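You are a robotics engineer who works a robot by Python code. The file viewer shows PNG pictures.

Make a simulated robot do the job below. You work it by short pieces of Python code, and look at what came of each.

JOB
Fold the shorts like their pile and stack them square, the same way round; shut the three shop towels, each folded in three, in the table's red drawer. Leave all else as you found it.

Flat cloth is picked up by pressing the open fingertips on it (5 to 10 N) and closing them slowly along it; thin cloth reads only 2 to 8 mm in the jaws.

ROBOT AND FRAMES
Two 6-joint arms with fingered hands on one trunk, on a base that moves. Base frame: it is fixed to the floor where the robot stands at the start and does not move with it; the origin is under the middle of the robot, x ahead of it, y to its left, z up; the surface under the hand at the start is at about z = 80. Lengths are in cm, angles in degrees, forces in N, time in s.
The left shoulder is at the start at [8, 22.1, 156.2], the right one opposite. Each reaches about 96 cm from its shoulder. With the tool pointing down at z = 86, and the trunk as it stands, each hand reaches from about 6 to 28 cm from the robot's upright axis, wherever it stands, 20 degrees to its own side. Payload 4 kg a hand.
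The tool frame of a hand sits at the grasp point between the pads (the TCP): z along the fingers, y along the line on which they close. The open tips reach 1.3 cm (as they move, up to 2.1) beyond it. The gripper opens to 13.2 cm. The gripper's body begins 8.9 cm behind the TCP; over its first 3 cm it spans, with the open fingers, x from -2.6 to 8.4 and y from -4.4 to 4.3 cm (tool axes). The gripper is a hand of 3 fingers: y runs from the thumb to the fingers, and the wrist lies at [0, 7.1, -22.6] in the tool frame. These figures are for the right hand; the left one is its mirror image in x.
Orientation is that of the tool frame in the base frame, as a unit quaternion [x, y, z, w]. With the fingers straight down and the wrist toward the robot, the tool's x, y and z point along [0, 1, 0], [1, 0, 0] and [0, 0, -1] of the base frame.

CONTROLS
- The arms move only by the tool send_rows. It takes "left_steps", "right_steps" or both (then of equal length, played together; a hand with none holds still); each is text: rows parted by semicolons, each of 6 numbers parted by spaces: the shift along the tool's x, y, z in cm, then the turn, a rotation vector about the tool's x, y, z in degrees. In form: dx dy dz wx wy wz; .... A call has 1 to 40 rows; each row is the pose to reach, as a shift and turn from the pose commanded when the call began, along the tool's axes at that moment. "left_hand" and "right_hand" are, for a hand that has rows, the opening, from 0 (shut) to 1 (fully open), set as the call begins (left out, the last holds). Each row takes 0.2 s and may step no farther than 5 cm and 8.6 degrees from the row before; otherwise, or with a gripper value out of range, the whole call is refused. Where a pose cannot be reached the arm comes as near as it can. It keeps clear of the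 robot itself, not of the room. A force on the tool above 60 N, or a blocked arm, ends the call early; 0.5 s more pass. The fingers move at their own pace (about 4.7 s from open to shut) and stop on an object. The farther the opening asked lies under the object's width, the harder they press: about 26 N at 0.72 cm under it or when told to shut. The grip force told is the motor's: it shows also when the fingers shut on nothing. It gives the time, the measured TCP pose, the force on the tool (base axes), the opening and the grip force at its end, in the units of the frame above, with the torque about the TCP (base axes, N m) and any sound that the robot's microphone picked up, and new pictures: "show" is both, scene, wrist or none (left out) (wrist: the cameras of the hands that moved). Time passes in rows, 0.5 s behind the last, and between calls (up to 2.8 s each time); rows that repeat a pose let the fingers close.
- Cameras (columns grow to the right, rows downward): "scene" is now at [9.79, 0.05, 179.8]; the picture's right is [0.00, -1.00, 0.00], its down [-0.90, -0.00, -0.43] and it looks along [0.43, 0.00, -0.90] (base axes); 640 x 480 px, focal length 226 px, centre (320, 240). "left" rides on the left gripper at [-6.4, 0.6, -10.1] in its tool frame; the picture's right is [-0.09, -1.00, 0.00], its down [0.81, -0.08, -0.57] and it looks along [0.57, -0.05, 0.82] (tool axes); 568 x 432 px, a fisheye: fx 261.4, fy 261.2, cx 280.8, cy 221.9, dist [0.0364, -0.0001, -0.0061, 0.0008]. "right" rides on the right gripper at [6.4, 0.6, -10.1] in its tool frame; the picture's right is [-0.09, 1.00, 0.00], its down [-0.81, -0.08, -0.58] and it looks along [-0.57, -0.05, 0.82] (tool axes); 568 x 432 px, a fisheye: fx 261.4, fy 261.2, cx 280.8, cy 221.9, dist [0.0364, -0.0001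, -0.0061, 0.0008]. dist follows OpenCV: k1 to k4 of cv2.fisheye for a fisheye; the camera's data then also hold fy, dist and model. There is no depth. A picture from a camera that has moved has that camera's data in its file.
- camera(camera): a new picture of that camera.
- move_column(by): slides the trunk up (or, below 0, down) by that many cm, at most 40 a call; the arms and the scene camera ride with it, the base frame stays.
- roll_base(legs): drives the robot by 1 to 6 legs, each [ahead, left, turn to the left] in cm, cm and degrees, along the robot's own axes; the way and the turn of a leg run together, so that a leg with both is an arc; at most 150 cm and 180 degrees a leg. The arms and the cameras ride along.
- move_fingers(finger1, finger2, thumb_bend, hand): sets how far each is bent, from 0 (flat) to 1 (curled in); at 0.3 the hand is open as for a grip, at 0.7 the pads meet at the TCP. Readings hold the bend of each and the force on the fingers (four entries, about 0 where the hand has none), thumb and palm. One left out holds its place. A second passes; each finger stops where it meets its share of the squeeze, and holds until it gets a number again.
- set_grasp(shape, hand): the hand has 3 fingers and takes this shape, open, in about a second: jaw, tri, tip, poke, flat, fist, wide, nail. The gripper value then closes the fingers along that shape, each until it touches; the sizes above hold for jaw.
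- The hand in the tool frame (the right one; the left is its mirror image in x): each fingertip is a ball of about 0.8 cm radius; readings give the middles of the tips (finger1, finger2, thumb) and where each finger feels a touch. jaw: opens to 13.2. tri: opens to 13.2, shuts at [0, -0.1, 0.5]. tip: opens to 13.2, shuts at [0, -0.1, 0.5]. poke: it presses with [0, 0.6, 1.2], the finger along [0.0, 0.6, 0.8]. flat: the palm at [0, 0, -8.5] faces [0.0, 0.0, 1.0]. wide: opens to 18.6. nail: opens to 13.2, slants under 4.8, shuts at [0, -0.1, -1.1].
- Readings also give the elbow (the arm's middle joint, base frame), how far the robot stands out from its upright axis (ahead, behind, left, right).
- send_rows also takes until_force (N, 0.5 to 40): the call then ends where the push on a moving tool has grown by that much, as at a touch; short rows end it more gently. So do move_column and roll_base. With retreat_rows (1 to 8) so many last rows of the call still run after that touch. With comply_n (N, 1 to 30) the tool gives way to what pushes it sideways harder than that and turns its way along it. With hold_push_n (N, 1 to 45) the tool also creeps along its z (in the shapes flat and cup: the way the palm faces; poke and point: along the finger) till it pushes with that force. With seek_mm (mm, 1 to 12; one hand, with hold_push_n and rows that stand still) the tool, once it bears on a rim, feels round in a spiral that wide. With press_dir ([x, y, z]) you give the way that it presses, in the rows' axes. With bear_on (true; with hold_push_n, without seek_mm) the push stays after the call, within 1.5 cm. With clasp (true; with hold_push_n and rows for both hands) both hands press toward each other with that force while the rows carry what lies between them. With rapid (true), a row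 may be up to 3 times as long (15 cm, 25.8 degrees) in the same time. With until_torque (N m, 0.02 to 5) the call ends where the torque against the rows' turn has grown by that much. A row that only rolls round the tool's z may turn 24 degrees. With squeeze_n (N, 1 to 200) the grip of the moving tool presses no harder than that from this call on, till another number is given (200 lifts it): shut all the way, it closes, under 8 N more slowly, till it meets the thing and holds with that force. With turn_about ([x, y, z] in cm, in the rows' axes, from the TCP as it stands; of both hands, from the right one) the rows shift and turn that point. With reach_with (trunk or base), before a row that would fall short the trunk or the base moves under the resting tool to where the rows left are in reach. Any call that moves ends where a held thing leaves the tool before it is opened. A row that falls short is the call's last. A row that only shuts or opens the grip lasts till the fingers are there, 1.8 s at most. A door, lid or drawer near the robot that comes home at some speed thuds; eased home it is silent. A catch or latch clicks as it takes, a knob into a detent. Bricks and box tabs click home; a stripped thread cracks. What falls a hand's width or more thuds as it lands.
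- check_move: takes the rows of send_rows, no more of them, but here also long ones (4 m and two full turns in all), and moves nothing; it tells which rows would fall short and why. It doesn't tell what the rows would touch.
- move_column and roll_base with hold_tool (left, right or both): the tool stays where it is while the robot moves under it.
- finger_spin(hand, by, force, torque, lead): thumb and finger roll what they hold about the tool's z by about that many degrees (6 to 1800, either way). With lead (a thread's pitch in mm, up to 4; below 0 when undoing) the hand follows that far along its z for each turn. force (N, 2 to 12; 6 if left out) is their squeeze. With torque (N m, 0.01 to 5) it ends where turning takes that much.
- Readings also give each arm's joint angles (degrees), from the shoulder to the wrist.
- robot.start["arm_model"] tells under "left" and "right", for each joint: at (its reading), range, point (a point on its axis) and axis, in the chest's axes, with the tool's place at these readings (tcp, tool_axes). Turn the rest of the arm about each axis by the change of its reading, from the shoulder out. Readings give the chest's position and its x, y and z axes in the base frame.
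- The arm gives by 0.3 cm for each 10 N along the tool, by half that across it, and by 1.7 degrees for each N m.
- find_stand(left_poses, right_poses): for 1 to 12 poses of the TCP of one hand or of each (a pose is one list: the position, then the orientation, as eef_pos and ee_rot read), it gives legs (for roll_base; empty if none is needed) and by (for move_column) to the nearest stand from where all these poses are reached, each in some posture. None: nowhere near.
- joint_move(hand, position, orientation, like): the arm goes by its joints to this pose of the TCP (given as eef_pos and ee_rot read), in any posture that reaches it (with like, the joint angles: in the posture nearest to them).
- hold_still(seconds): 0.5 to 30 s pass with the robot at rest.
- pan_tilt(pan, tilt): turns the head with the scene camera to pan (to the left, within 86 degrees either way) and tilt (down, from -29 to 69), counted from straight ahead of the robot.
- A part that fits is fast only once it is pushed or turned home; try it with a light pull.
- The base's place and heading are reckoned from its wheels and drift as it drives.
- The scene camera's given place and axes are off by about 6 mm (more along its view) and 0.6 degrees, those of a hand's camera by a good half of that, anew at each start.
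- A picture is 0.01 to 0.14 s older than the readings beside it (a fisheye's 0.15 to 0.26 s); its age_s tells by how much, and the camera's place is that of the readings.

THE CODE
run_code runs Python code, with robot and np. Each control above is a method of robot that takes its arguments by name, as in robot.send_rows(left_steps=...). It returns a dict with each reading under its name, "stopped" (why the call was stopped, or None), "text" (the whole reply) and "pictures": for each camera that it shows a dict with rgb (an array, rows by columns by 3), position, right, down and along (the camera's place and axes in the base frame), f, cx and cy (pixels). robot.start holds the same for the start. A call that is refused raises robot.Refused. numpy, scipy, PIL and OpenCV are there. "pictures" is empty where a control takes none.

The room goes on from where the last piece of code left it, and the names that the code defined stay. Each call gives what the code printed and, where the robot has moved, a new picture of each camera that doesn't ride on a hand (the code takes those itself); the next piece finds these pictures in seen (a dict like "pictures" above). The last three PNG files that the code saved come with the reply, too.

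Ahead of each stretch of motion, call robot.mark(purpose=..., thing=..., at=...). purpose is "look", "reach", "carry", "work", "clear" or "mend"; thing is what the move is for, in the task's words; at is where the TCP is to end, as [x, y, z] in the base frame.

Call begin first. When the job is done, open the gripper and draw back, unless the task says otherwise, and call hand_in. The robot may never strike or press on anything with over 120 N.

Request:
begin()

```text
The code runs in /workdir/runs/start0.
t: 0.0
left_eef_pos: [34.77, 22.75, 79.1]
left_ee_rot: [0.707, 0.707, -0.001, -0.001]
left_ft_force: [0.0, 0.0, 0.0]
left_moment: [0.0, 0.0, 0.0]
left_gripper_width: 13.18
left_grasp_force: 0.0
left_shape: jaw
left_bend: [0.3, 0.3, 0.3]
left_finger forces: [0.0, 0.0, 0.0, 0.0, 0.0, 0.1]
left_fingertips: [[-1.21, 7.35, 0.53], [1.1, 7.33, 0.49], [0.05, -7.45, 0.37]]
left_joint angles: [1.1, -0.2, 0.0, 67.1, -0.7, -106.9, -1.1]
left_elbow: [11.7, 22.2, 118.6]
right_eef_pos: [45.71, -17.82, 85.07]
right_ee_rot: [0.707, 0.707, 0.0, -0.001]
right_ft_force: [0.0, 0.0, 0.0]
right_moment: [0.0, 0.0, 0.0]
right_gripper_width: 13.18
right_grasp_force: 0.2
right_shape: jaw
right_bend: [0.3, 0.3, 0.3]
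right_finger forces: [0.1, 0.0, 0.0, 0.0, 0.0, 0.1]
right_fingertips: [[1.14, 7.42, 0.54], [-1.21, 7.33, 0.56], [-0.02, -7.55, 0.43]]
right_joint angles: [-5.4, 14.3, 0.0, 59.7, 3.9, -113.9, 5.7]
right_elbow: [20.9, -20.9, 120.8]
trunk travel left (down, up): [-81.4, 2.6]
robot x, y, heading: [-0.11, -0.2, -0.1]
stands out: [59.0, 29.0, 29.0, 30.0]
chest position: [0.31, 0.02, 156.14]
chest axes: [[1.0, 0.0, -0.002], [0.0, 1.0, -0.0001], [0.002, 0.0001, 1.0]]
head pan, tilt: [0.3, 64.2]
at 0 s; pictures: scene
```

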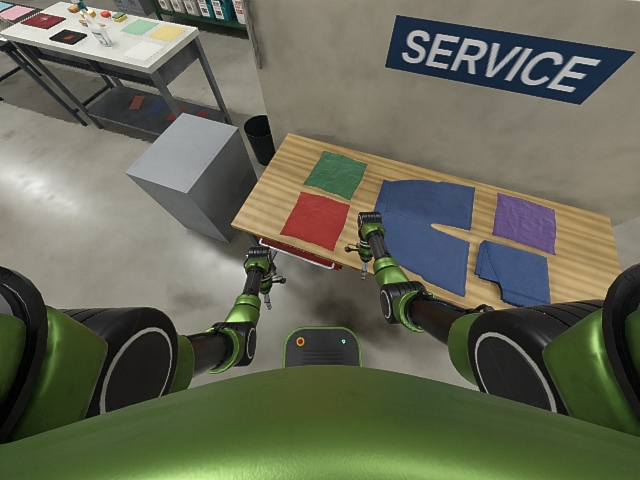

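```python
from PIL import Image
import cv2, json
print(robot.start.keys())
print(robot.start['arm_model'])
p=robot.start['pictures']['scene']
print({k:v for k,v in p.items() if k!='rgb'})
im=Image.fromarray(p['rgb'])
im.crop((220,110,640,330)).resize((1680,880),Image.LANCZOS).save('a.png')
l=robot.camera(camera='left'); r=robot.camera(camera='right')
print(l['text'])
Image.fromarray(l['pictures']['left']['rgb']).save('l.png')
Image.fromarray(r['pictures']['right']['rgb']).save('r.png')
```

```text
dict_keys(['stopped', 'text', 't', 'left_eef_pos', 'left_ee_rot', 'left_ft_force', 'left_moment', 'left_gripper_width', 'left_grasp_force', 'left_shape', 'left_bend', 'left_finger forces', 'left_fingertips', 'left_joint angles', 'left_elbow', 'right_eef_pos', 'right_ee_rot', 'right_ft_force', 'right_moment', 'right_gripper_width', 'right_grasp_force', 'right_shape', 'right_bend', 'right_finger forces', 'right_fingertips', 'right_joint angles', 'right_elbow', 'trunk travel left (down, up)', 'robot x, y, heading', 'stands out', 'chest position', 'chest axes', 'head pan, tilt', 'pictures', 'arm_model'])
{'left': {'at': [1.12, -0.15, 0.0, 67.08, -0.74, -106.89, -1.08], 'range': [[-107.0, 107.0], [-66.0, 124.0], [0.0, 0.0], [2.0, 147.0], [-164.0, 164.0], [-115.0, 115.0], [-172.0, 172.0]], 'point': [[7.67, 22.06, 10.39], [7.69, 22.07, 0.03], [7.68, 22.07, -11.22], [11.45, 22.14, -37.47], [20.05, 22.31, -45.23], [41.46, 22.73, -54.3], [36.97, 22.73, -59.68]], 'axis': [[-0.002, -0.0001, 1.0], [0.0196, -0.9998, -0.0001], [0.0, 0.0, 0.0], [0.0196, -0.9998, -0.0001], [-0.9206, -0.0181, 0.3901], [0.0146, -0.9998, -0.012], [0.6408, 0.0001, 0.7677]], 'slides': [False, False, False, False, False, False, False], 'tcp': [34.45, 22.73, -76.88], 'tool_axes': [[-0.0001, 1.0, -0.0001], [1.0, 0.0001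, 0.0026], [0.0026, -0.0001, -1.0]]}, 'right': {'at': [-5.4, 14.34, 0.0, 59.74, 3.89, -113.91, 5.71], 'range': [[-107.0, 107.0], [-66.0, 124.0], [0.0, 0.0], [2.0, 147.0], [-164.0, 164.0], [-115.0, 115.0], [-172.0, 172.0]], 'point': [[7.67, -22.1, 10.39], [7.69, -22.1, 0.03], [10.48, -21.84, -10.87], [20.66, -20.88, -35.34], [30.12, -19.98, -41.97], [52.4, -17.88, -48.31], [47.91, -17.87, -53.68]], 'axis': [[0.002, 0.0001, -1.0], [0.0941, -0.9956, 0.0001], [0.0, 0.0, 0.0], [0.0941, -0.9956, 0.0001], [0.9579, 0.0905, -0.2724], [0.0755, -0.995, -0.0652], [-0.6414, 0.0017, -0.7672]], 'slides': [False, False, False, False, False, False, False], 'tcp': [45.37, -17.84, -70.88], 'tool_axes': [[0.0008, 1.0, 0.0015], [1.0, -0.0008, 0.0018], [0.0018, 0.0015, -1.0]]}}
{'position': array([9.790e+00, 5.000e-02, 1.798e+02]), 'right': array([ 4.7e-03, -1.0e+00,  1.0e-04]), 'down': array([-0.9009, -0.0043, -0.434 ]), 'along': array([ 0.434 ,  0.002 , -0.9009]), 'f': 225.8, 'cx': 320.0, 'cy': 240.0, 'age_s': 0.115}
taken
at 0 s; pictures: a.png, l.png, r.png
```

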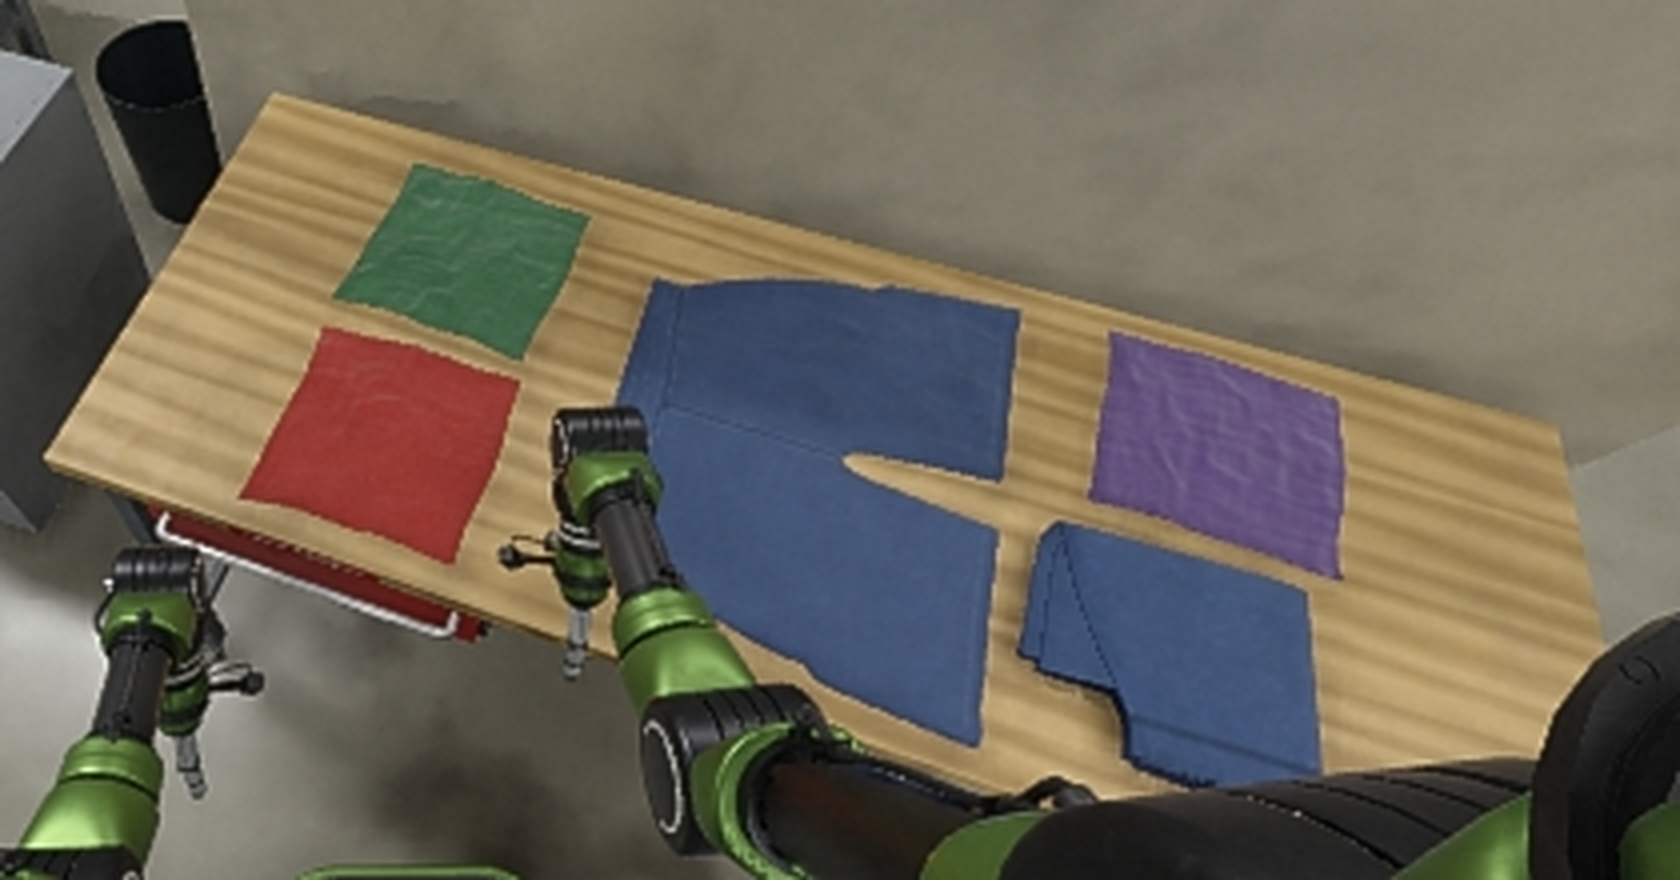

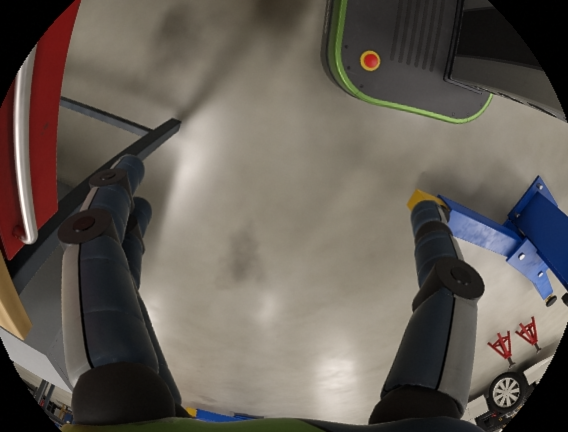

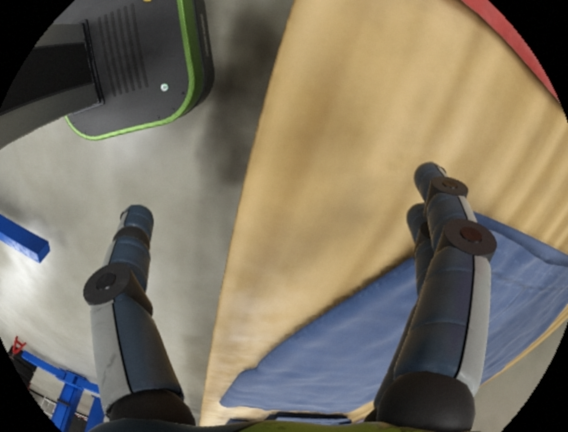

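```python
from scipy.spatial.transform import Rotation as Rot
def ray(p,u,v):
    if p.get('dist') is not None:
        K=np.array([[p['f'],0,p['cx']],[0,p.get('fy',p['f']),p['cy']],[0,0,1.]])
        q=cv2.fisheye.undistortPoints(np.array([[[u,v]]],float),K,np.array(p['dist'],float))[0,0]
        x,y=q
    else:
        x=(u-p['cx'])/p['f']; y=(v-p['cy'])/p['f']
    return np.array(p['along'])+x*np.array(p['right'])+y*np.array(p['down'])
def hit(p,u,v,z=80.):
    d=ray(p,u,v); o=np.array(p['position']); return o+d*(z-o[2])/d[2]
def proj(p,P):
    P=np.asarray(P,float); d=P-np.array(p['position'])
    x=d@np.array(p['right']); y=d@np.array(p['down']); z=d@np.array(p['along'])
    if p.get('dist') is not None:
        r=np.hypot(x,y); th=np.arctan2(r,z); k=p['dist']
        td=th*(1+k[0]*th**2+k[1]*th**4+k[2]*th**6+k[3]*th**8)
        s=td/np.maximum(r,1e-9)
        return np.stack([p['cx']+p['f']*x*s,p['cy']+p.get('fy',p['f'])*y*s],-1)
    z=np.where(z>1e-3,z,1e-3)
    return np.stack([p['cx']+p['f']*x/z,p['cy']+p['f']*y/z],-1)
S0=robot.start['pictures']['scene']
def a2p(u,v): return 220+u/4-0.375+0.0,110+v/4-0.375
for n,(u,v) in dict(TL=(275,92),BL=(44,458),TR=(1558,425),fr1=(615,660),fr2=(1000,797),rr=(1603,640),
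   g1=(414,164),g2=(591,216),g3=(522,360),g4=(333,296),r1=(323,327),r2=(520,381),r3=(454,565),r4=(239,497),
   p1=(1112,331),p2=(1339,399),p3=(1342,579),p4=(1089,497),s1=(655,279),s2=(1020,310),s3=(1002,481),crotch=(843,460),s4=(999,529),s5=(979,746)).items():
    print(n,hit(S0,*a2p(u,v)).round(1))
print(l['pictures']['left'].keys())
```

```text
TL [133.6  20.8  80. ]
BL [66.6 45.7 80. ]
TR [  72.4 -149.2   80. ]
fr1 [ 40.4 -24.2  80. ]
fr2 [ 25.5 -63.9  80. ]
rr [  43.4 -138.4   80. ]
g1 [118.   -1.3  80. ]
g2 [107.7 -27.3  80. ]
g3 [ 82.  -15.8  80. ]
g4 [92.7 10.  80. ]
r1 [87.4 11.2 80. ]
r2 [ 78.6 -15.3  80. ]
r3 [52.1 -6.  80. ]
r4 [61.2 20.5 80. ]
p1 [ 87.2 -96.6  80. ]
p2 [  76.3 -122.7   80. ]
p3 [  50.8 -111.7   80. ]
p4 [ 61.7 -85.2  80. ]
s1 [ 96.  -35.3  80. ]
s2 [ 90.7 -85.1  80. ]
s3 [ 63.9 -75.   80. ]
crotch [ 66.8 -55.7  80. ]
s4 [ 57.2 -72.7  80. ]
s5 [ 30.9 -63.1  80. ]
dict_keys(['position', 'right', 'down', 'along', 'f', 'cx', 'cy', 'fy', 'dist', 'model', 'age_s', 'rgb'])
at 0 s; pictures: none, as the robot has not moved
```

```python
TH=np.radians(-20.3)
def Rz(a): return np.array([[np.cos(a),-np.sin(a),0],[np.sin(a),np.cos(a),0],[0,0,1]])
def T2B(P): return np.asarray(P,float)@Rz(TH).T
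def B2T(P): return np.asarray(P,float)@Rz(TH)
def top(p,x0,x1,y0,y1,z=80.,s=8,grid=10,name=None,marks=()):
    # image: up = +X, left = +Y (table axes)
    H=int((x1-x0)*s); W=int((y1-y0)*s)
    X=x1-(np.arange(H)+.5)/s; Y=y1-(np.arange(W)+.5)/s
    XX,YY=np.meshgrid(X,Y,indexing='ij')
    P=T2B(np.stack([XX,YY,np.full_like(XX,z)],-1))
    uv=proj(p,P).astype(np.float32)
    im=cv2.remap(p['rgb'],uv[...,0],uv[...,1],cv2.INTER_CUBIC)
    raw=im.copy()
    if grid:
        ov=im.copy()
        for x in np.arange(np.ceil(x0/grid)*grid,x1,grid):
            r=int((x1-x)*s); cv2.line(ov,(0,r),(W,r),(255,255,255),1); cv2.putText(im,'%g'%x,(2,r-2),0,0.45,(255,255,0),1);cv2.putText(ov,'%g'%x,(2,r-2),0,0.45,(255,255,0),1)
        for y in np.arange(np.ceil(y0/grid)*grid,y1,grid):
            c=int((y1-y)*s); cv2.line(ov,(c,0),(c,H),(255,255,255),1); cv2.putText(im,'%g'%y,(c+2,12),0,0.45,(255,255,0),1);cv2.putText(ov,'%g'%y,(c+2,12),0,0.45,(255,255,0),1)
        im=cv2.addWeighted(im,0.75,ov,0.25,0)
    for m in marks:
        cv2.circle(im,(int((y1-m[1])*s),int((x1-m[0])*s)),4,(255,0,255),1)
    if name: Image.fromarray(im).save(name)
    return raw
top(S0,30,130,-125,75,name='a.png')
top(S0,40,90,-100,-45,z=81.5,s=18,grid=5,name='b.png');
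```

```text
at 0 s; pictures: a.png, b.png
```

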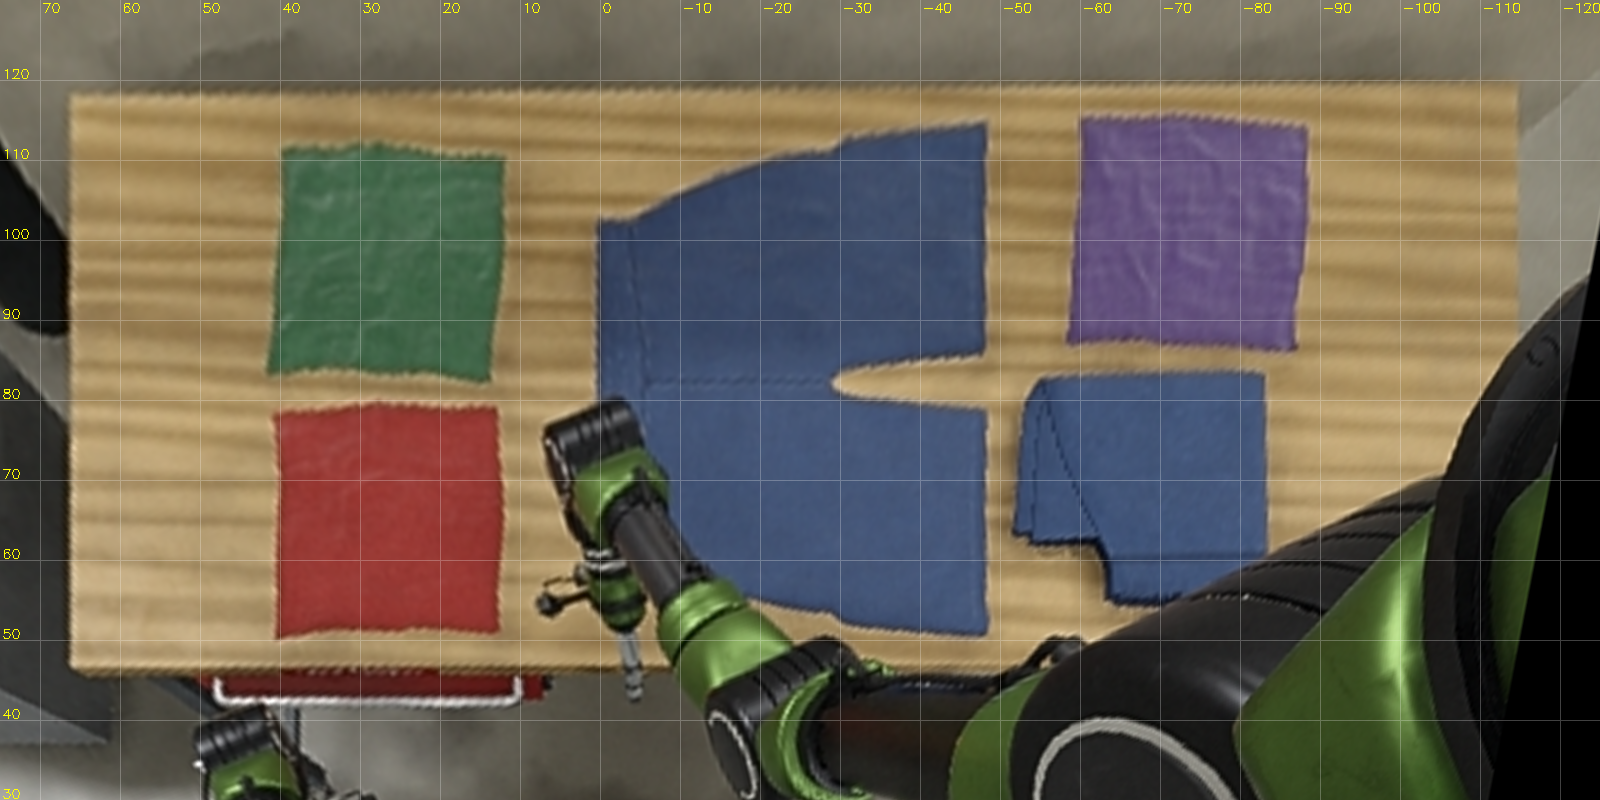

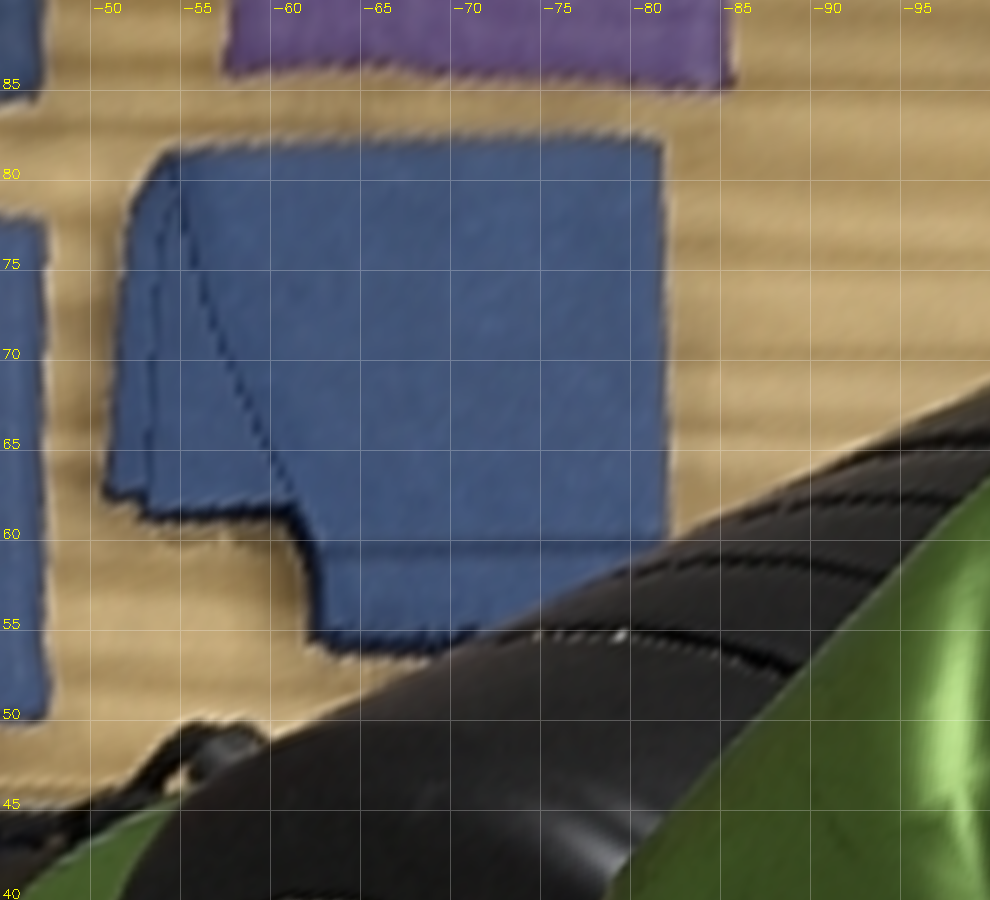

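```python
from scipy.optimize import least_squares
AM=robot.start['arm_model']
IDX=[0,1,3,4,5,6]
def rod(ax,a):
    x,y,z=ax; K=np.array([[0,-z,y],[z,0,-x],[-y,x,0]]); return np.eye(3)+np.sin(a)*K+(1-np.cos(a))*K@K
MD={}
for h in ('left','right'):
    m=AM[h]
    ax=np.array(m['axis'])[IDX]; ax/=np.linalg.norm(ax,axis=1)[:,None]
    U,_,Vt=np.linalg.svd(np.array(m['tool_axes']).T)
    MD[h]=dict(q0=np.array(m['at'])[IDX],rng=np.array(m['range'])[IDX],pt=np.array(m['point'])[IDX],ax=ax,tcp=np.array(m['tcp']),R=U@Vt)
def fk(h,q,full=False):
    m=MD[h]; R=np.eye(3); t=np.zeros(3); pts=[]; axs=[]
    for i in range(6):
        pts.append(R@m['pt'][i]+t); axs.append(R@m['ax'][i])
        Ri=rod(m['ax'][i],np.radians(q[i]-m['q0'][i]))
        t=t+R@(m['pt'][i]-Ri@m['pt'][i]); R=R@Ri
    if full: return R@m['tcp']+t,R@m['R'],np.array(pts),np.array(axs)
    return R@m['tcp']+t,R@m['R']
def ik(h,P,R,q,iters=60,lim=True):
    m=MD[h]; q=np.array(q,float)
    for k in range(iters):
        p,Rr,pts,axs=fk(h,q,True)
        e=np.r_[P-p,20*Rot.from_matrix(R@Rr.T).as_rotvec()]
        if np.linalg.norm(e)<0.02: break
        J=np.r_[np.cross(axs,p-pts).T,20*axs.T]
        dq=np.degrees(J.T@np.linalg.solve(J@J.T+0.5*np.eye(6),e))
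        dq*=min(1,15/np.abs(dq).max())
        q=q+dq
        if lim: q=np.clip(q,m['rng'][:,0],m['rng'][:,1])
    return q,np.linalg.norm(e)
def margin(h,q):
    r=MD[h]['rng']; return np.minimum(q-r[:,0],r[:,1]-q).min()
def down(yaw):
    # tool y points along heading yaw (deg), z down
    a=np.radians(yaw); y=np.array([np.cos(a),np.sin(a),0]); z=np.array([0,0,-1.]); return np.stack([np.cross(y,z),y,z],1)
for h in ['right']:
  for chest in (156,140,125,115):
    print('chest',chest)
    for yaw in (0,45,90,135,180,225,270,315):
        s=''
        for X in range(20,100,5):
            best=None
            P=np.array([X,-18,81-chest])
            a=((yaw+180)%360-180)
            for q6 in ([a] if abs(a)<170 else [170,-170]):
              for sg in (1,-1):
                for q4,q5 in ((0,-60),(60,-60),(-60,-60),(0,30)):
                    q,e=ik(h,P,down(yaw),[0,20,60,q4,q5,sg*q6],iters=30)
                    if e<0.1 and q[4]<0 and (best is None or margin(h,q)>margin(h,best)): best=q
            s+=' %4s'%('-' if best is None else int(margin(h,best)))
        print('%4d'%yaw,s)
print(list(range(20,100,5)))
```

```text
chest 156
   0     7    5    4    4    6   10   10    -    -    -    -    -    -    -    -    -
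  45     8    8    8    8   10   14   22    -    -    -    -    -    -    -    -    -
  90    19   22   24   26   28   30   34   24    -    -    -    -    -    -    -    -
 135    33   37   43   49   56   58   60   48   28    -    -    -    -    -    -    -
 180    26   32   22   13    9    6    4    3    3    -    -    -    -    -    -    -
 225    27   33   40   47   54   59   59   51   33    -    -    -    -    -    -    -
 270    34   36   36   35   36   37   39   32    -    -    -    -    -    -    -    -
 315    17   15   14   14   15   17   23    -    -    -    -    -    -    -    -    -
chest 140
   0     -    -    -    -    -    -    -    -    -    -    -    -    -    -    -    -
  45     -    -    -    -    -    -    -    -    0    -    -    -    -    -    -    -
  90     -    1    3    4    6    8   10   13   17   23    -    -    -    -    -    -
 135    18   21   24   29   35   36   37   39   42   46   46    -    -    -    -    -
 180    15   18   11    6    3    1    -    -    -    -    -    -    -    -    -    -
 225    16   19   22   27   33   39   41   41   43   45   48   10    -    -    -    -
 270    18   17   16   15   15   15   17   19   22   27    -    -    -    -    -    -
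 315     -    -    -    -    -    -    -    -    2   10    -    -    -    -    -    -
chest 125
   0     -    -    -    -    -    -    -    -    -    -    -    -    -    -    -    -
  45     -    -    -    -    -    -    -    -    -    -    -    -    -    -    -    -
  90     -    -    -    -    -    -    -    -    -    4   10   21    -    -    -    -
 135     -    -    2    7   13   15   17   19   22   26   31   38   28    -    -    -
 180     -    -    -    1    -    -    -    -    -    -    -    -    -    -    -    -
 225     -    -    -    5   12   19   22   23   26   30   34   38   33    -    -    -
 270     -    -    -    -    -    -    -    1    4    8   13   22    -    -    -    -
 315     -    -    -    -    -    -    -    -    -    -    -    -    -    -    -    -
chest 115
   0     -    -    -    -    -    -    -    -    -    -    -    -    -    -    -    -
  45     -    -    -    -    -    -    -    -    -    -    -    -    -    -    -    -
  90     -    -    -    -    -    -    -    -    -    -    0    8    -    -    -    -
 135     -    -    -    -    -    0    3    6   10   14   20   26   35    -    -    -
 180     -    -    -    -    -    -    -    -    -    -    -    -    -    -    -    -
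 225     -    -    -    -    2    4    6    9   13   17   22   28   36    -    -    -
 270     -    -    -    -    -    -    -    -    -    -    3   11    -    -    -    -
 315     -    -    -    -    -    -    -    -    -    -    -    -    -    -    -    -
[20, 25, 30, 35, 40, 45, 50, 55, 60, 65, 70, 75, 80, 85, 90, 95]
at 0 s; pictures: none, as the robot has not moved
```

```python
L0=l['pictures']['left']; R0=r['pictures']['right']
def tri(obs):
    A=np.zeros((3,3)); b=np.zeros(3)
    for p,u,v in obs:
        d=ray(p,u,v); d/=np.linalg.norm(d); M=np.eye(3)-np.outer(d,d); A+=M; b+=M@np.array(p['position'])
    P=np.linalg.solve(A,b)
    return P,[ (proj(p,P)-[u,v]).round(1) for p,u,v in obs]
print('estop',tri([(S0,300,341.5),(L0,370,61)]))
print('led',tri([(S0,343.5,341.5),(R0,164,87)]))
print('col L',[hit(L0,446,80,z).round(1) for z in (20,25,30)])
print('col R',[hit(R0,102,104,z).round(1) for z in (20,25,30)])
print('base front',[hit(S0,320,327,z).round(1) for z in (20,25,30)])
Image.fromarray(L0['rgb']).resize((1420,1080),Image.LANCZOS).save('l.png')
Image.fromarray(R0['rgb']).resize((1420,1080),Image.LANCZOS).save('r.png')
Image.fromarray(S0['rgb']).crop((230,210,370,300)).resize((1400,900),Image.LANCZOS).save('a.png')
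```

```text
estop (array([13.81125444, 13.05175432, 22.24271462]), [array([-0.4,  0.2]), array([-0.2, -1.1])])
led (array([ 14.07517373, -14.00962723,  24.26665472]), [array([-1.1, -0.2]), array([0.1, 2.5])])
col L [array([-10.3,  12.6,  20. ]), array([-7. , 12.9, 25. ]), array([-3.7, 13.1, 30. ])]
col R [array([-10.8, -13.1,  20. ]), array([ -7., -13.,  25.]), array([ -3.2, -12.9,  30. ])]
base front [array([22.8,  0.1, 20. ]), array([22.4,  0.1, 25. ]), array([22. ,  0.1, 30. ])]
at 0 s; pictures: l.png, r.png, a.png
```

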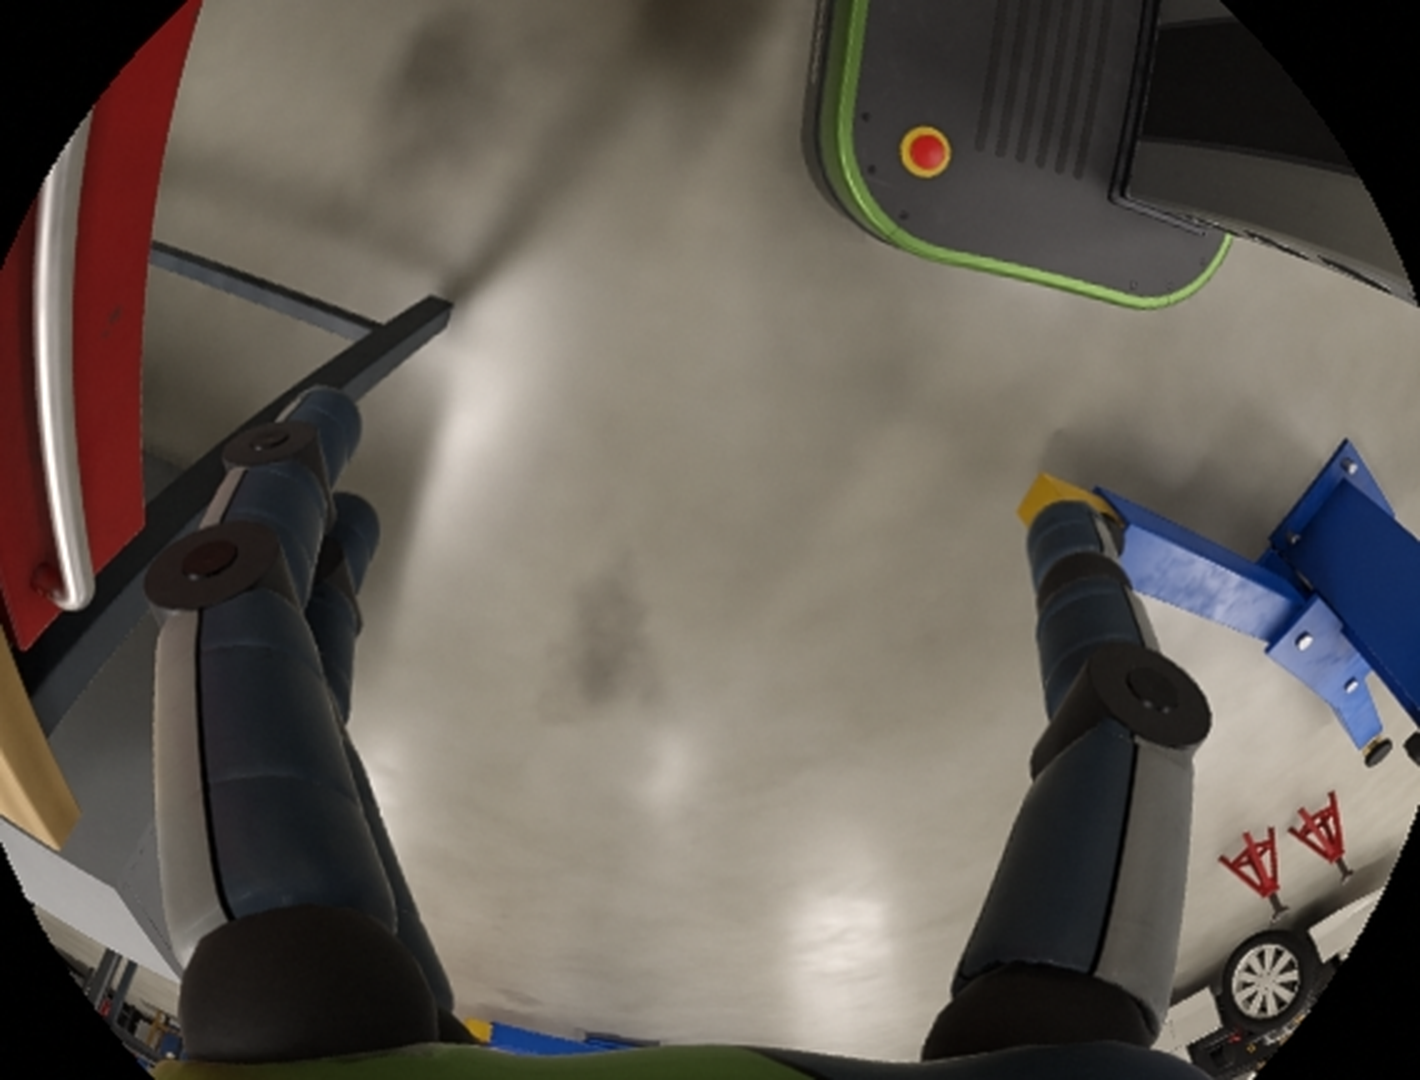

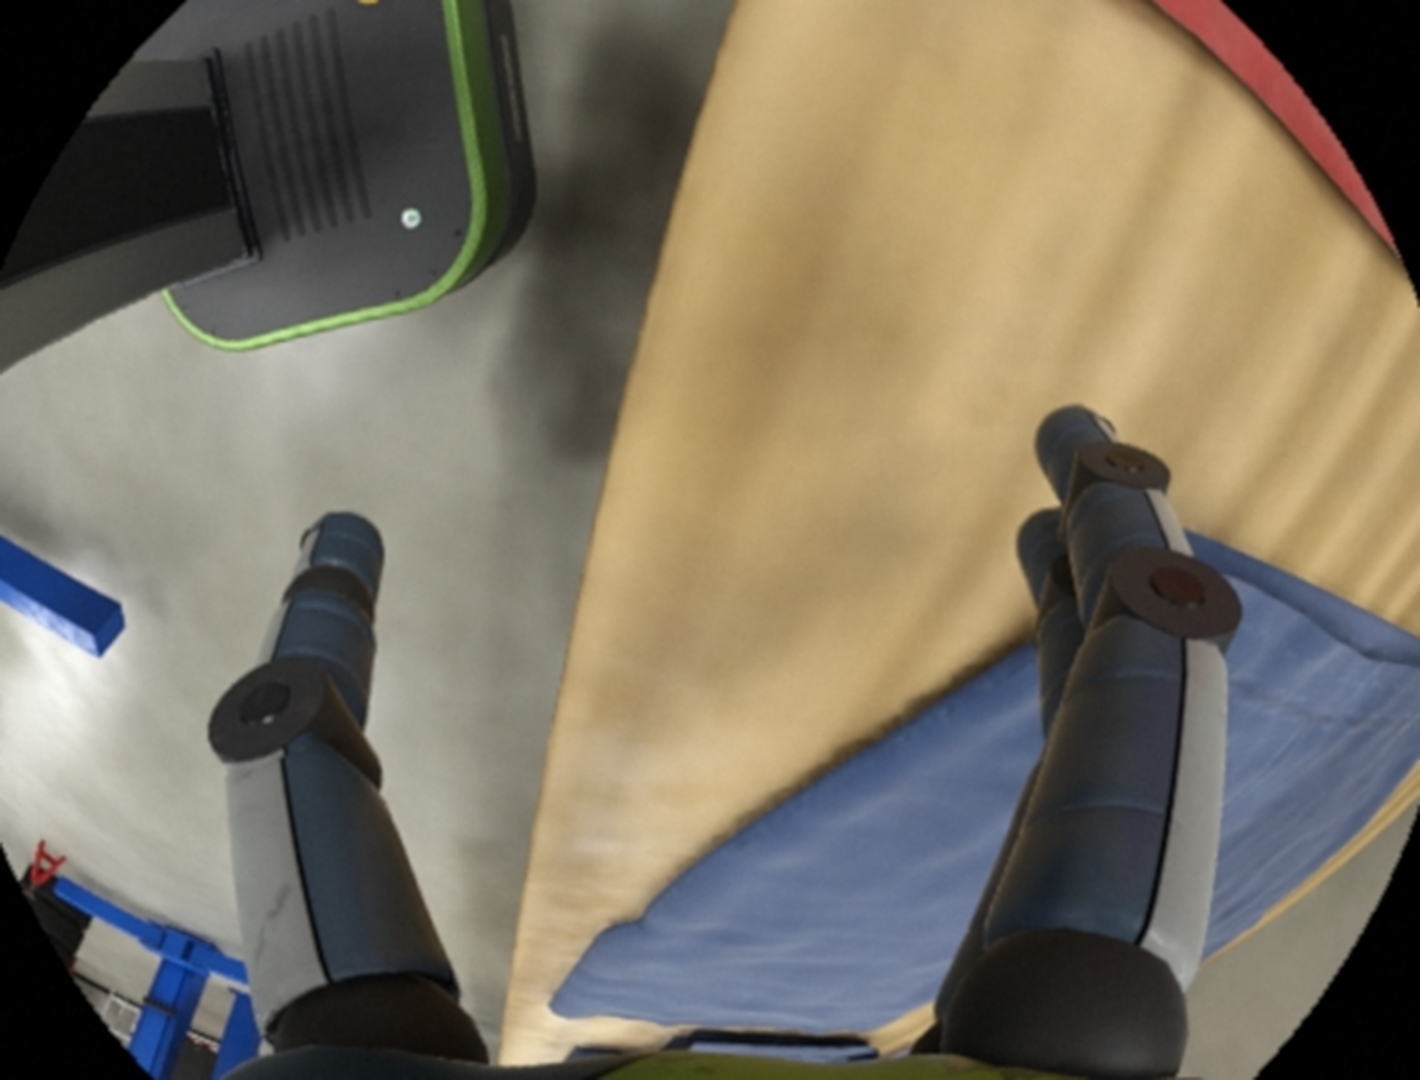

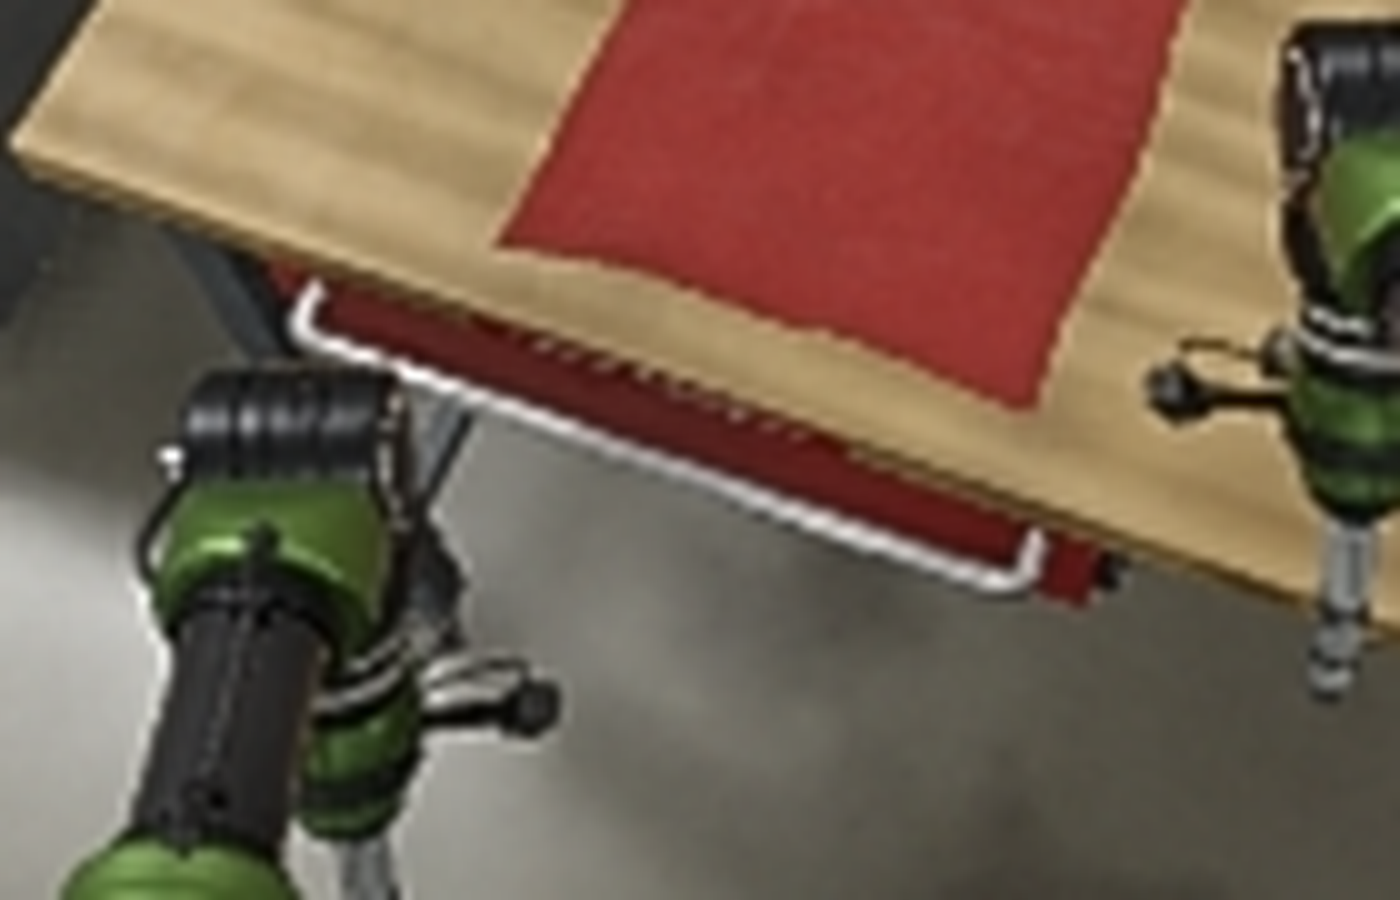

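```python
from scipy.spatial.transform import Slerp
from scipy.interpolate import CubicSpline, PchipInterpolator
ST=dict(robot.start)
def upd(r):
    global ST
    for k,v in r.items():
        if k not in ('pictures','text'): ST[k]=v
    return r
def pose(h): # table frame
    return B2T(ST[h+'_eef_pos']), Rz(-TH)@Rot.from_quat(ST[h+'_ee_rot']).as_matrix()
def stand():
    x,y,a=ST['robot x, y, heading']; c=B2T(ST['chest position'])
    ax=np.array(ST['chest axes']); hd=np.degrees(np.arctan2(ax[0][1],ax[0][0])-TH)
    return np.array([c[0],c[1],hd,c[2]])
def qnow(h): return np.array(ST[h+'_joint angles'])[IDX]
def Ry(a): a=np.radians(a); return np.array([[np.cos(a),0,np.sin(a)],[0,1,0],[-np.sin(a),0,np.cos(a)]])
def Rx(a): a=np.radians(a); return np.array([[1,0,0],[0,np.cos(a),-np.sin(a)],[0,np.sin(a),np.cos(a)]])
def ori(yaw,fwd=0,left=0): # fingers lean toward +X by fwd, toward +Y by left
    return Rx(left)@Ry(-fwd)@down(yaw)
def toC(st,P,R):
    M=Rz(-np.radians(st[2])); return M@(np.asarray(P,float)-np.array([st[0],st[1],st[3]])),M@R
def fromC(st,P,R):
    M=Rz(np.radians(st[2])); return M@P+np.array([st[0],st[1],st[3]]),M@R
def iks(h,st,P,R,q):
    p,Rr=toC(st,P,R); return ik(h,p,Rr,q)
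def ikall(h,st,P,R):
    out=[]
    for q6 in (-160,-90,0,90,160):
        for q4,q5 in ((0,-60),(60,-60),(-60,-60),(0,-20)):
            q,e=iks(h,st,P,R,[0,20,60,q4,q5,q6])
            if e<0.1 and not any(np.abs(q-o).max()<3 for o in out): out.append(q)
    return [o.round(0) for o in out]
def track(h,st,path,q):
    qs=[];es=[]
    for P,R in path:
        q,e=iks(h,st,P,R,q); qs.append(q); es.append(e)
    return np.array(qs),np.array(es)
print(stand())
for st in ([36,-24,0,135],[32,-24,0,128],[28,-24,0,122]):
    print(st)
    print(' R pick',ikall('right',st,[110.5,-46,81],ori(160)))
    print(' L pick',ikall('left',st,[98.5,-2,81],ori(-160)))
for st in ([32,-24,0,128],[32,-24,0,150],[10,-24,0,128],[10,-24,0,150]):
    print(st)
    print(' R put',ikall('right',st,[54,-46,83],ori(165,40)))
    print(' L put',ikall('left',st,[65,-2,83],ori(-165,40)))
```

```text
[2.83806857e-01 1.26307831e-01 2.03000000e+01 1.56140000e+02]
[36, -24, 0, 135]
 R pick [array([  -2.,   38.,   51.,  -18.,  -53., -151.])]
 L pick [array([  -3.,   16.,   86.,  -16.,  -65., -155.])]
[32, -24, 0, 128]
 R pick [array([  -2.,   46.,   47.,  -17.,  -57., -153.])]
 L pick [array([  -3.,   24.,   86.,  -15.,  -73., -158.])]
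[28, -24, 0, 122]
 R pick [array([  -2.,   58.,   35.,  -17.,  -57., -153.])]
 L pick [array([  -3.,   33.,   82.,  -15.,  -77., -159.])]
[32, -24, 0, 128]
 R put []
 L put [array([-19., -54., 138., -77., -29., -90.]), array([-19., -54., 138., 103.,  29.,  90.])]
[32, -24, 0, 150]
 R put [array([  19.,  -51.,   94.,  -16.,   37., -159.])]
 L put [array([ -19.,  -38.,   94., -125.,  -35.,  -34.]), array([-19., -38.,  94.,  55.,  35., 146.])]
[10, -24, 0, 128]
 R put [array([  -7.,  -34.,  132.,  -41.,  -25., -129.]), array([ -7., -34., 132., 139.,  25.,  51.])]
 L put [array([  -4.,  -16.,  120.,  -29.,  -29., -142.])]
[10, -24, 0, 150]
 R put [array([  -7.,  -25.,   89., -132.,  -22.,  -33.]), array([ -7., -25.,  89.,  48.,  22., 147.])]
 L put [array([  -4.,  -10.,   77., -129.,  -17.,  -37.]), array([ -4., -10.,  77.,  51.,  17., 143.])]
at 0 s; pictures: none, as the robot has not moved
```

```python
def rows(h,path,base=None):
    P0,R0=base if base is not None else pose(h); out=[]
    for P,R in path:
        d=R0.T@(np.asarray(P,float)-P0); w=Rot.from_matrix(R0.T@R).as_rotvec(degrees=True)
        out.append(' '.join('%.3f'%v for v in np.r_[d,w]))
    return '; '.join(out)
def ease(n,a=0.25):
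    # trapezoid profile, samples 1..n
    t=np.arange(1,n+1)/n; v=1/(1-a)
    return np.where(t<a,v*t*t/(2*a),np.where(t>1-a,1-v*(1-t)**2/(2*a),v*(t-a/2)))
def steps(p0,path):
    pp=[p0]+list(path)
    return (max(np.linalg.norm(np.asarray(a[0])-np.asarray(b[0])) for a,b in zip(pp,pp[1:])),
            max(np.degrees(Rot.from_matrix(a[1].T@b[1]).magnitude()) for a,b in zip(pp,pp[1:])))
def jpath(h,qs,n):
    st=stand(); qs=np.array([qnow(h)]+list(qs),float)
    cs=PchipInterpolator(np.linspace(0,1,len(qs)),qs) if len(qs)>2 else (lambda s: qs[0]+(qs[1]-qs[0])*s)
    P0,R0=pose(h); p,Rr=fromC(st,*fk(h,qs[0])); dP=P0-p
    out=[]
    for s in ease(n):
        p,Rr=fromC(st,*fk(h,cs(s))); out.append((p+dP*(1-s),Rr))
    return out
def show(r,hs=('left','right')):
    print('t',r.get('t'),'stopped',r.get('stopped'))
    for h in hs:
        P,R=pose(h)
        print(' ',h,P.round(2),'z',R[:,2].round(2),'yaw %.0f'%np.degrees(np.arctan2(R[1,1],R[0,1])),'F',B2T(ST[h+'_ft_force']).round(1),'w',ST[h+'_gripper_width'],'g',ST[h+'_grasp_force'],'q',qnow(h).round(0))
    print('  stand',stand().round(1))
st=stand()
qR,e=ik('right',np.array([52,-25,-33.]),ori(160,15),[0,0,100,-15,-70,-150]); print(qR.round(0),e)
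qL,e=ik('left',np.array([52,25,-33.]),ori(-160,15),[0,0,100,-15,-70,-150]); print(qL.round(0),e)
pr=jpath('right',[qR],26); pl=jpath('left',[qL],26)
print(steps(pose('right'),pr),steps(pose('left'),pl))
for a,b in list(zip(pl,pr))[::2]: print(a[0].round(0),a[1][:,2].round(2),b[0].round(0),b[1][:,2].round(2))
c=robot.check_move(left_steps=rows('left',pl),right_steps=rows('right',pr)); print(c['text'])
```

```text
[   1.    5.  135.  -12.  -87. -164.] 0.006733091854197388
[   1.    5.  135.  -12.  -87. -164.] 0.006716502143701185
(np.float64(2.587078541556116), np.float64(9.50221485156825)) (np.float64(3.207256119324618), np.float64(9.375045021661776))
[25. 33. 79.] [ 0.01 -0.   -1.  ] [49. -1. 85.] [ 0.    0.01 -1.  ]
[27. 33. 80.] [ 0.07 -0.04 -1.  ] [50.  0. 86.] [ 0.03  0.08 -1.  ]
[31. 34. 82.] [ 0.19 -0.1  -0.98] [52.  2. 88.] [ 0.07  0.21 -0.97]
[35. 33. 86.] [ 0.31 -0.2  -0.93] [55.  5. 91.] [ 0.1   0.38 -0.92]
[39. 33. 91.] [ 0.38 -0.31 -0.87] [56.  7. 96.] [ 0.08  0.52 -0.85]
[42. 33. 96.] [ 0.4  -0.39 -0.83] [ 57.   8. 100.] [ 0.04  0.6  -0.8 ]
[ 43.  33. 101.] [ 0.37 -0.44 -0.82] [ 57.   7. 104.] [-0.02  0.62 -0.79]
[ 43.  34. 106.] [ 0.32 -0.44 -0.84] [ 57.   6. 108.] [-0.05  0.58 -0.81]
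[ 43.  35. 110.] [ 0.27 -0.38 -0.88] [ 57.   4. 112.] [-0.05  0.5  -0.86]
[ 42.  37. 114.] [ 0.24 -0.27 -0.93] [ 57.   1. 115.] [ 0.    0.38 -0.92]
[ 42.  39. 118.] [ 0.23 -0.11 -0.97] [ 57.  -2. 119.] [ 0.1   0.25 -0.96]
[ 41.  41. 121.] [ 0.24  0.01 -0.97] [ 58.  -4. 122.] [ 0.19  0.15 -0.97]
[ 40.  42. 123.] [ 0.24  0.08 -0.97] [ 58.  -5. 123.] [ 0.24  0.1  -0.97]
every row is in reach
left fingertips at the last pose, as now bent (base frame): [[45.1, 23.6, 120.8], [45.9, 21.4, 121.1], [59.0, 27.6, 124.7]]
right fingertips at the last pose, as now bent (base frame): [[45.2, -23.6, 120.8], [46.0, -21.3, 121.0], [59.1, -27.6, 124.7]]
at 0 s; pictures: scene
```

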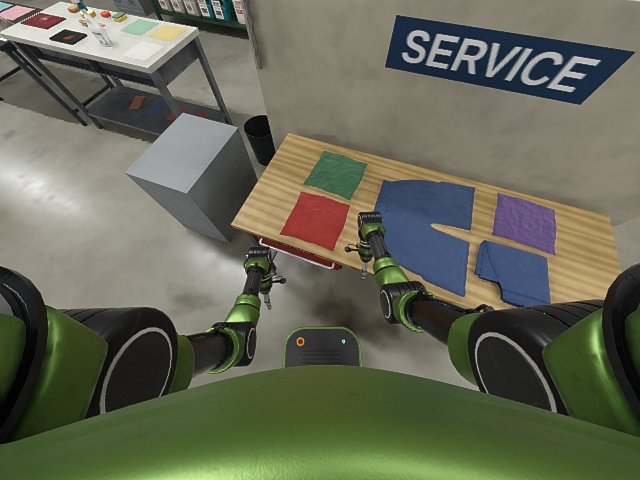

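```python
def mark(purpose,thing,at): robot.mark(purpose=purpose,thing=thing,at=[float(v) for v in T2B(at).round(1)])
def go(L=None,R=None,lw=None,rw=None,baseL=None,baseR=None,**kw):
    a={}
    if L is not None:
        a['left_steps']=rows('left',L,baseL)
        if lw is not None: a['left_hand']=float(np.clip(lw/13.2,0,1))
    if R is not None:
        a['right_steps']=rows('right',R,baseR)
        if rw is not None: a['right_hand']=float(np.clip(rw/13.2,0,1))
    r=upd(robot.send_rows(**a,**kw)); show(r,[h for h,p in (('left',L),('right',R)) if p is not None]); return r
def chk(L=None,R=None):
    a={}
    if L is not None: a['left_steps']=rows('left',L)
    if R is not None: a['right_steps']=rows('right',R)
    t=robot.check_move(**a)['text']; print('\n'.join(x for x in t.split('\n') if 'fingertips' not in x))
def cam(n): return robot.camera(camera=n)['pictures'][n]
def sv(p,name,k=2): 
    im=Image.fromarray(p['rgb']); im.resize((int(im.width*k),int(im.height*k)),Image.LANCZOS).save(name)
pr=jpath('right',[qR],30); pl=jpath('left',[qL],30)
print(steps(pose('right'),pr),steps(pose('left'),pl))
mark('reach','shorts',pr[-1][0])
r=go(pl,pr,4.5,4.5)
print(r['text'])
S1=cam('scene'); L1=cam('left'); R1=cam('right')
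sv(L1,'l.png'); sv(R1,'r.png')
top(S1,30,130,-125,75,name='a.png');
```

```text
(np.float64(2.2486516049293863), np.float64(8.239534587241613)) (np.float64(2.7875562196352255), np.float64(8.12839386063749))
t 7.3 stopped None
  left [ 40.17  41.55 123.2 ] z [ 0.24  0.09 -0.97] yaw -139 F [ 0.1 -0.5 -0.4] w 4.42 g 0.0 q [   1.    5.  136.  -12.  -88. -165.]
  right [ 57.65  -5.34 123.23] z [ 0.24  0.09 -0.97] yaw 180 F [-0.3  0.2  0.7] w 4.53 g 0.2 q [   1.    5.  136.  -12.  -88. -165.]
  stand [3.000e-01 1.000e-01 2.030e+01 1.561e+02]
t: 7.3
left_eef_pos: [52.09, 25.03, 123.2]
left_ee_rot: [0.811, -0.57, 0.107, -0.076]
left_ft_force: [-0.1, -0.5, -0.4]
left_moment: [0.07, -0.03, 0.05]
left_gripper_width: 4.42
left_grasp_force: 0.0
left_shape: jaw
left_bend: [0.56, 0.56, 0.56]
left_finger forces: [0.0, 0.0, 0.1, 0.1, 0.0, 0.0]
left_fingertips: [[-1.17, 2.97, 0.48], [1.25, 3.07, 0.49], [-0.02, -3.08, 0.42]]
left_joint angles: [1.0, 5.0, 0.0, 136.0, -11.9, -87.5, -164.6]
left_elbow: [15.1, 22.2, 119.1]
right_eef_pos: [52.22, -25.01, 123.23]
right_ee_rot: [-0.57, 0.812, -0.076, 0.105]
right_ft_force: [-0.2, 0.3, 0.7]
right_moment: [-0.04, 0.03, -0.06]
right_gripper_width: 4.53
right_grasp_force: 0.2
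right_shape: jaw
right_bend: [0.56, 0.56, 0.56]
right_finger forces: [0.0, 0.1, 0.1, 0.0, 0.0, 0.0]
right_fingertips: [[1.2, 2.96, 0.44], [-1.29, 2.93, 0.45], [0.01, -3.14, 0.42]]
right_joint angles: [0.8, 5.3, 0.0, 135.8, -12.1, -87.6, -164.6]
right_elbow: [15.3, -22.2, 119.2]
left joints allow a turn about the tool's z of: [0.0, -60.0]
right joints allow a turn about the tool's z of: [60.0, 0.0]
trunk travel left (down, up): [-81.4, 2.6]
robot x, y, heading: [-0.11, -0.2, -0.1]
stands out: [58.0, 29.0, 34.0, 33.0]
chest position: [0.3, -0.0, 156.14]
chest axes: [[1.0, 0.0, -0.0019], [0.0, 1.0, 0.0], [0.0019, 0.0, 1.0]]
head pan, tilt: [0.3, 64.2]
at 7 s; pictures: scene, l.png, r.png, a.png
```

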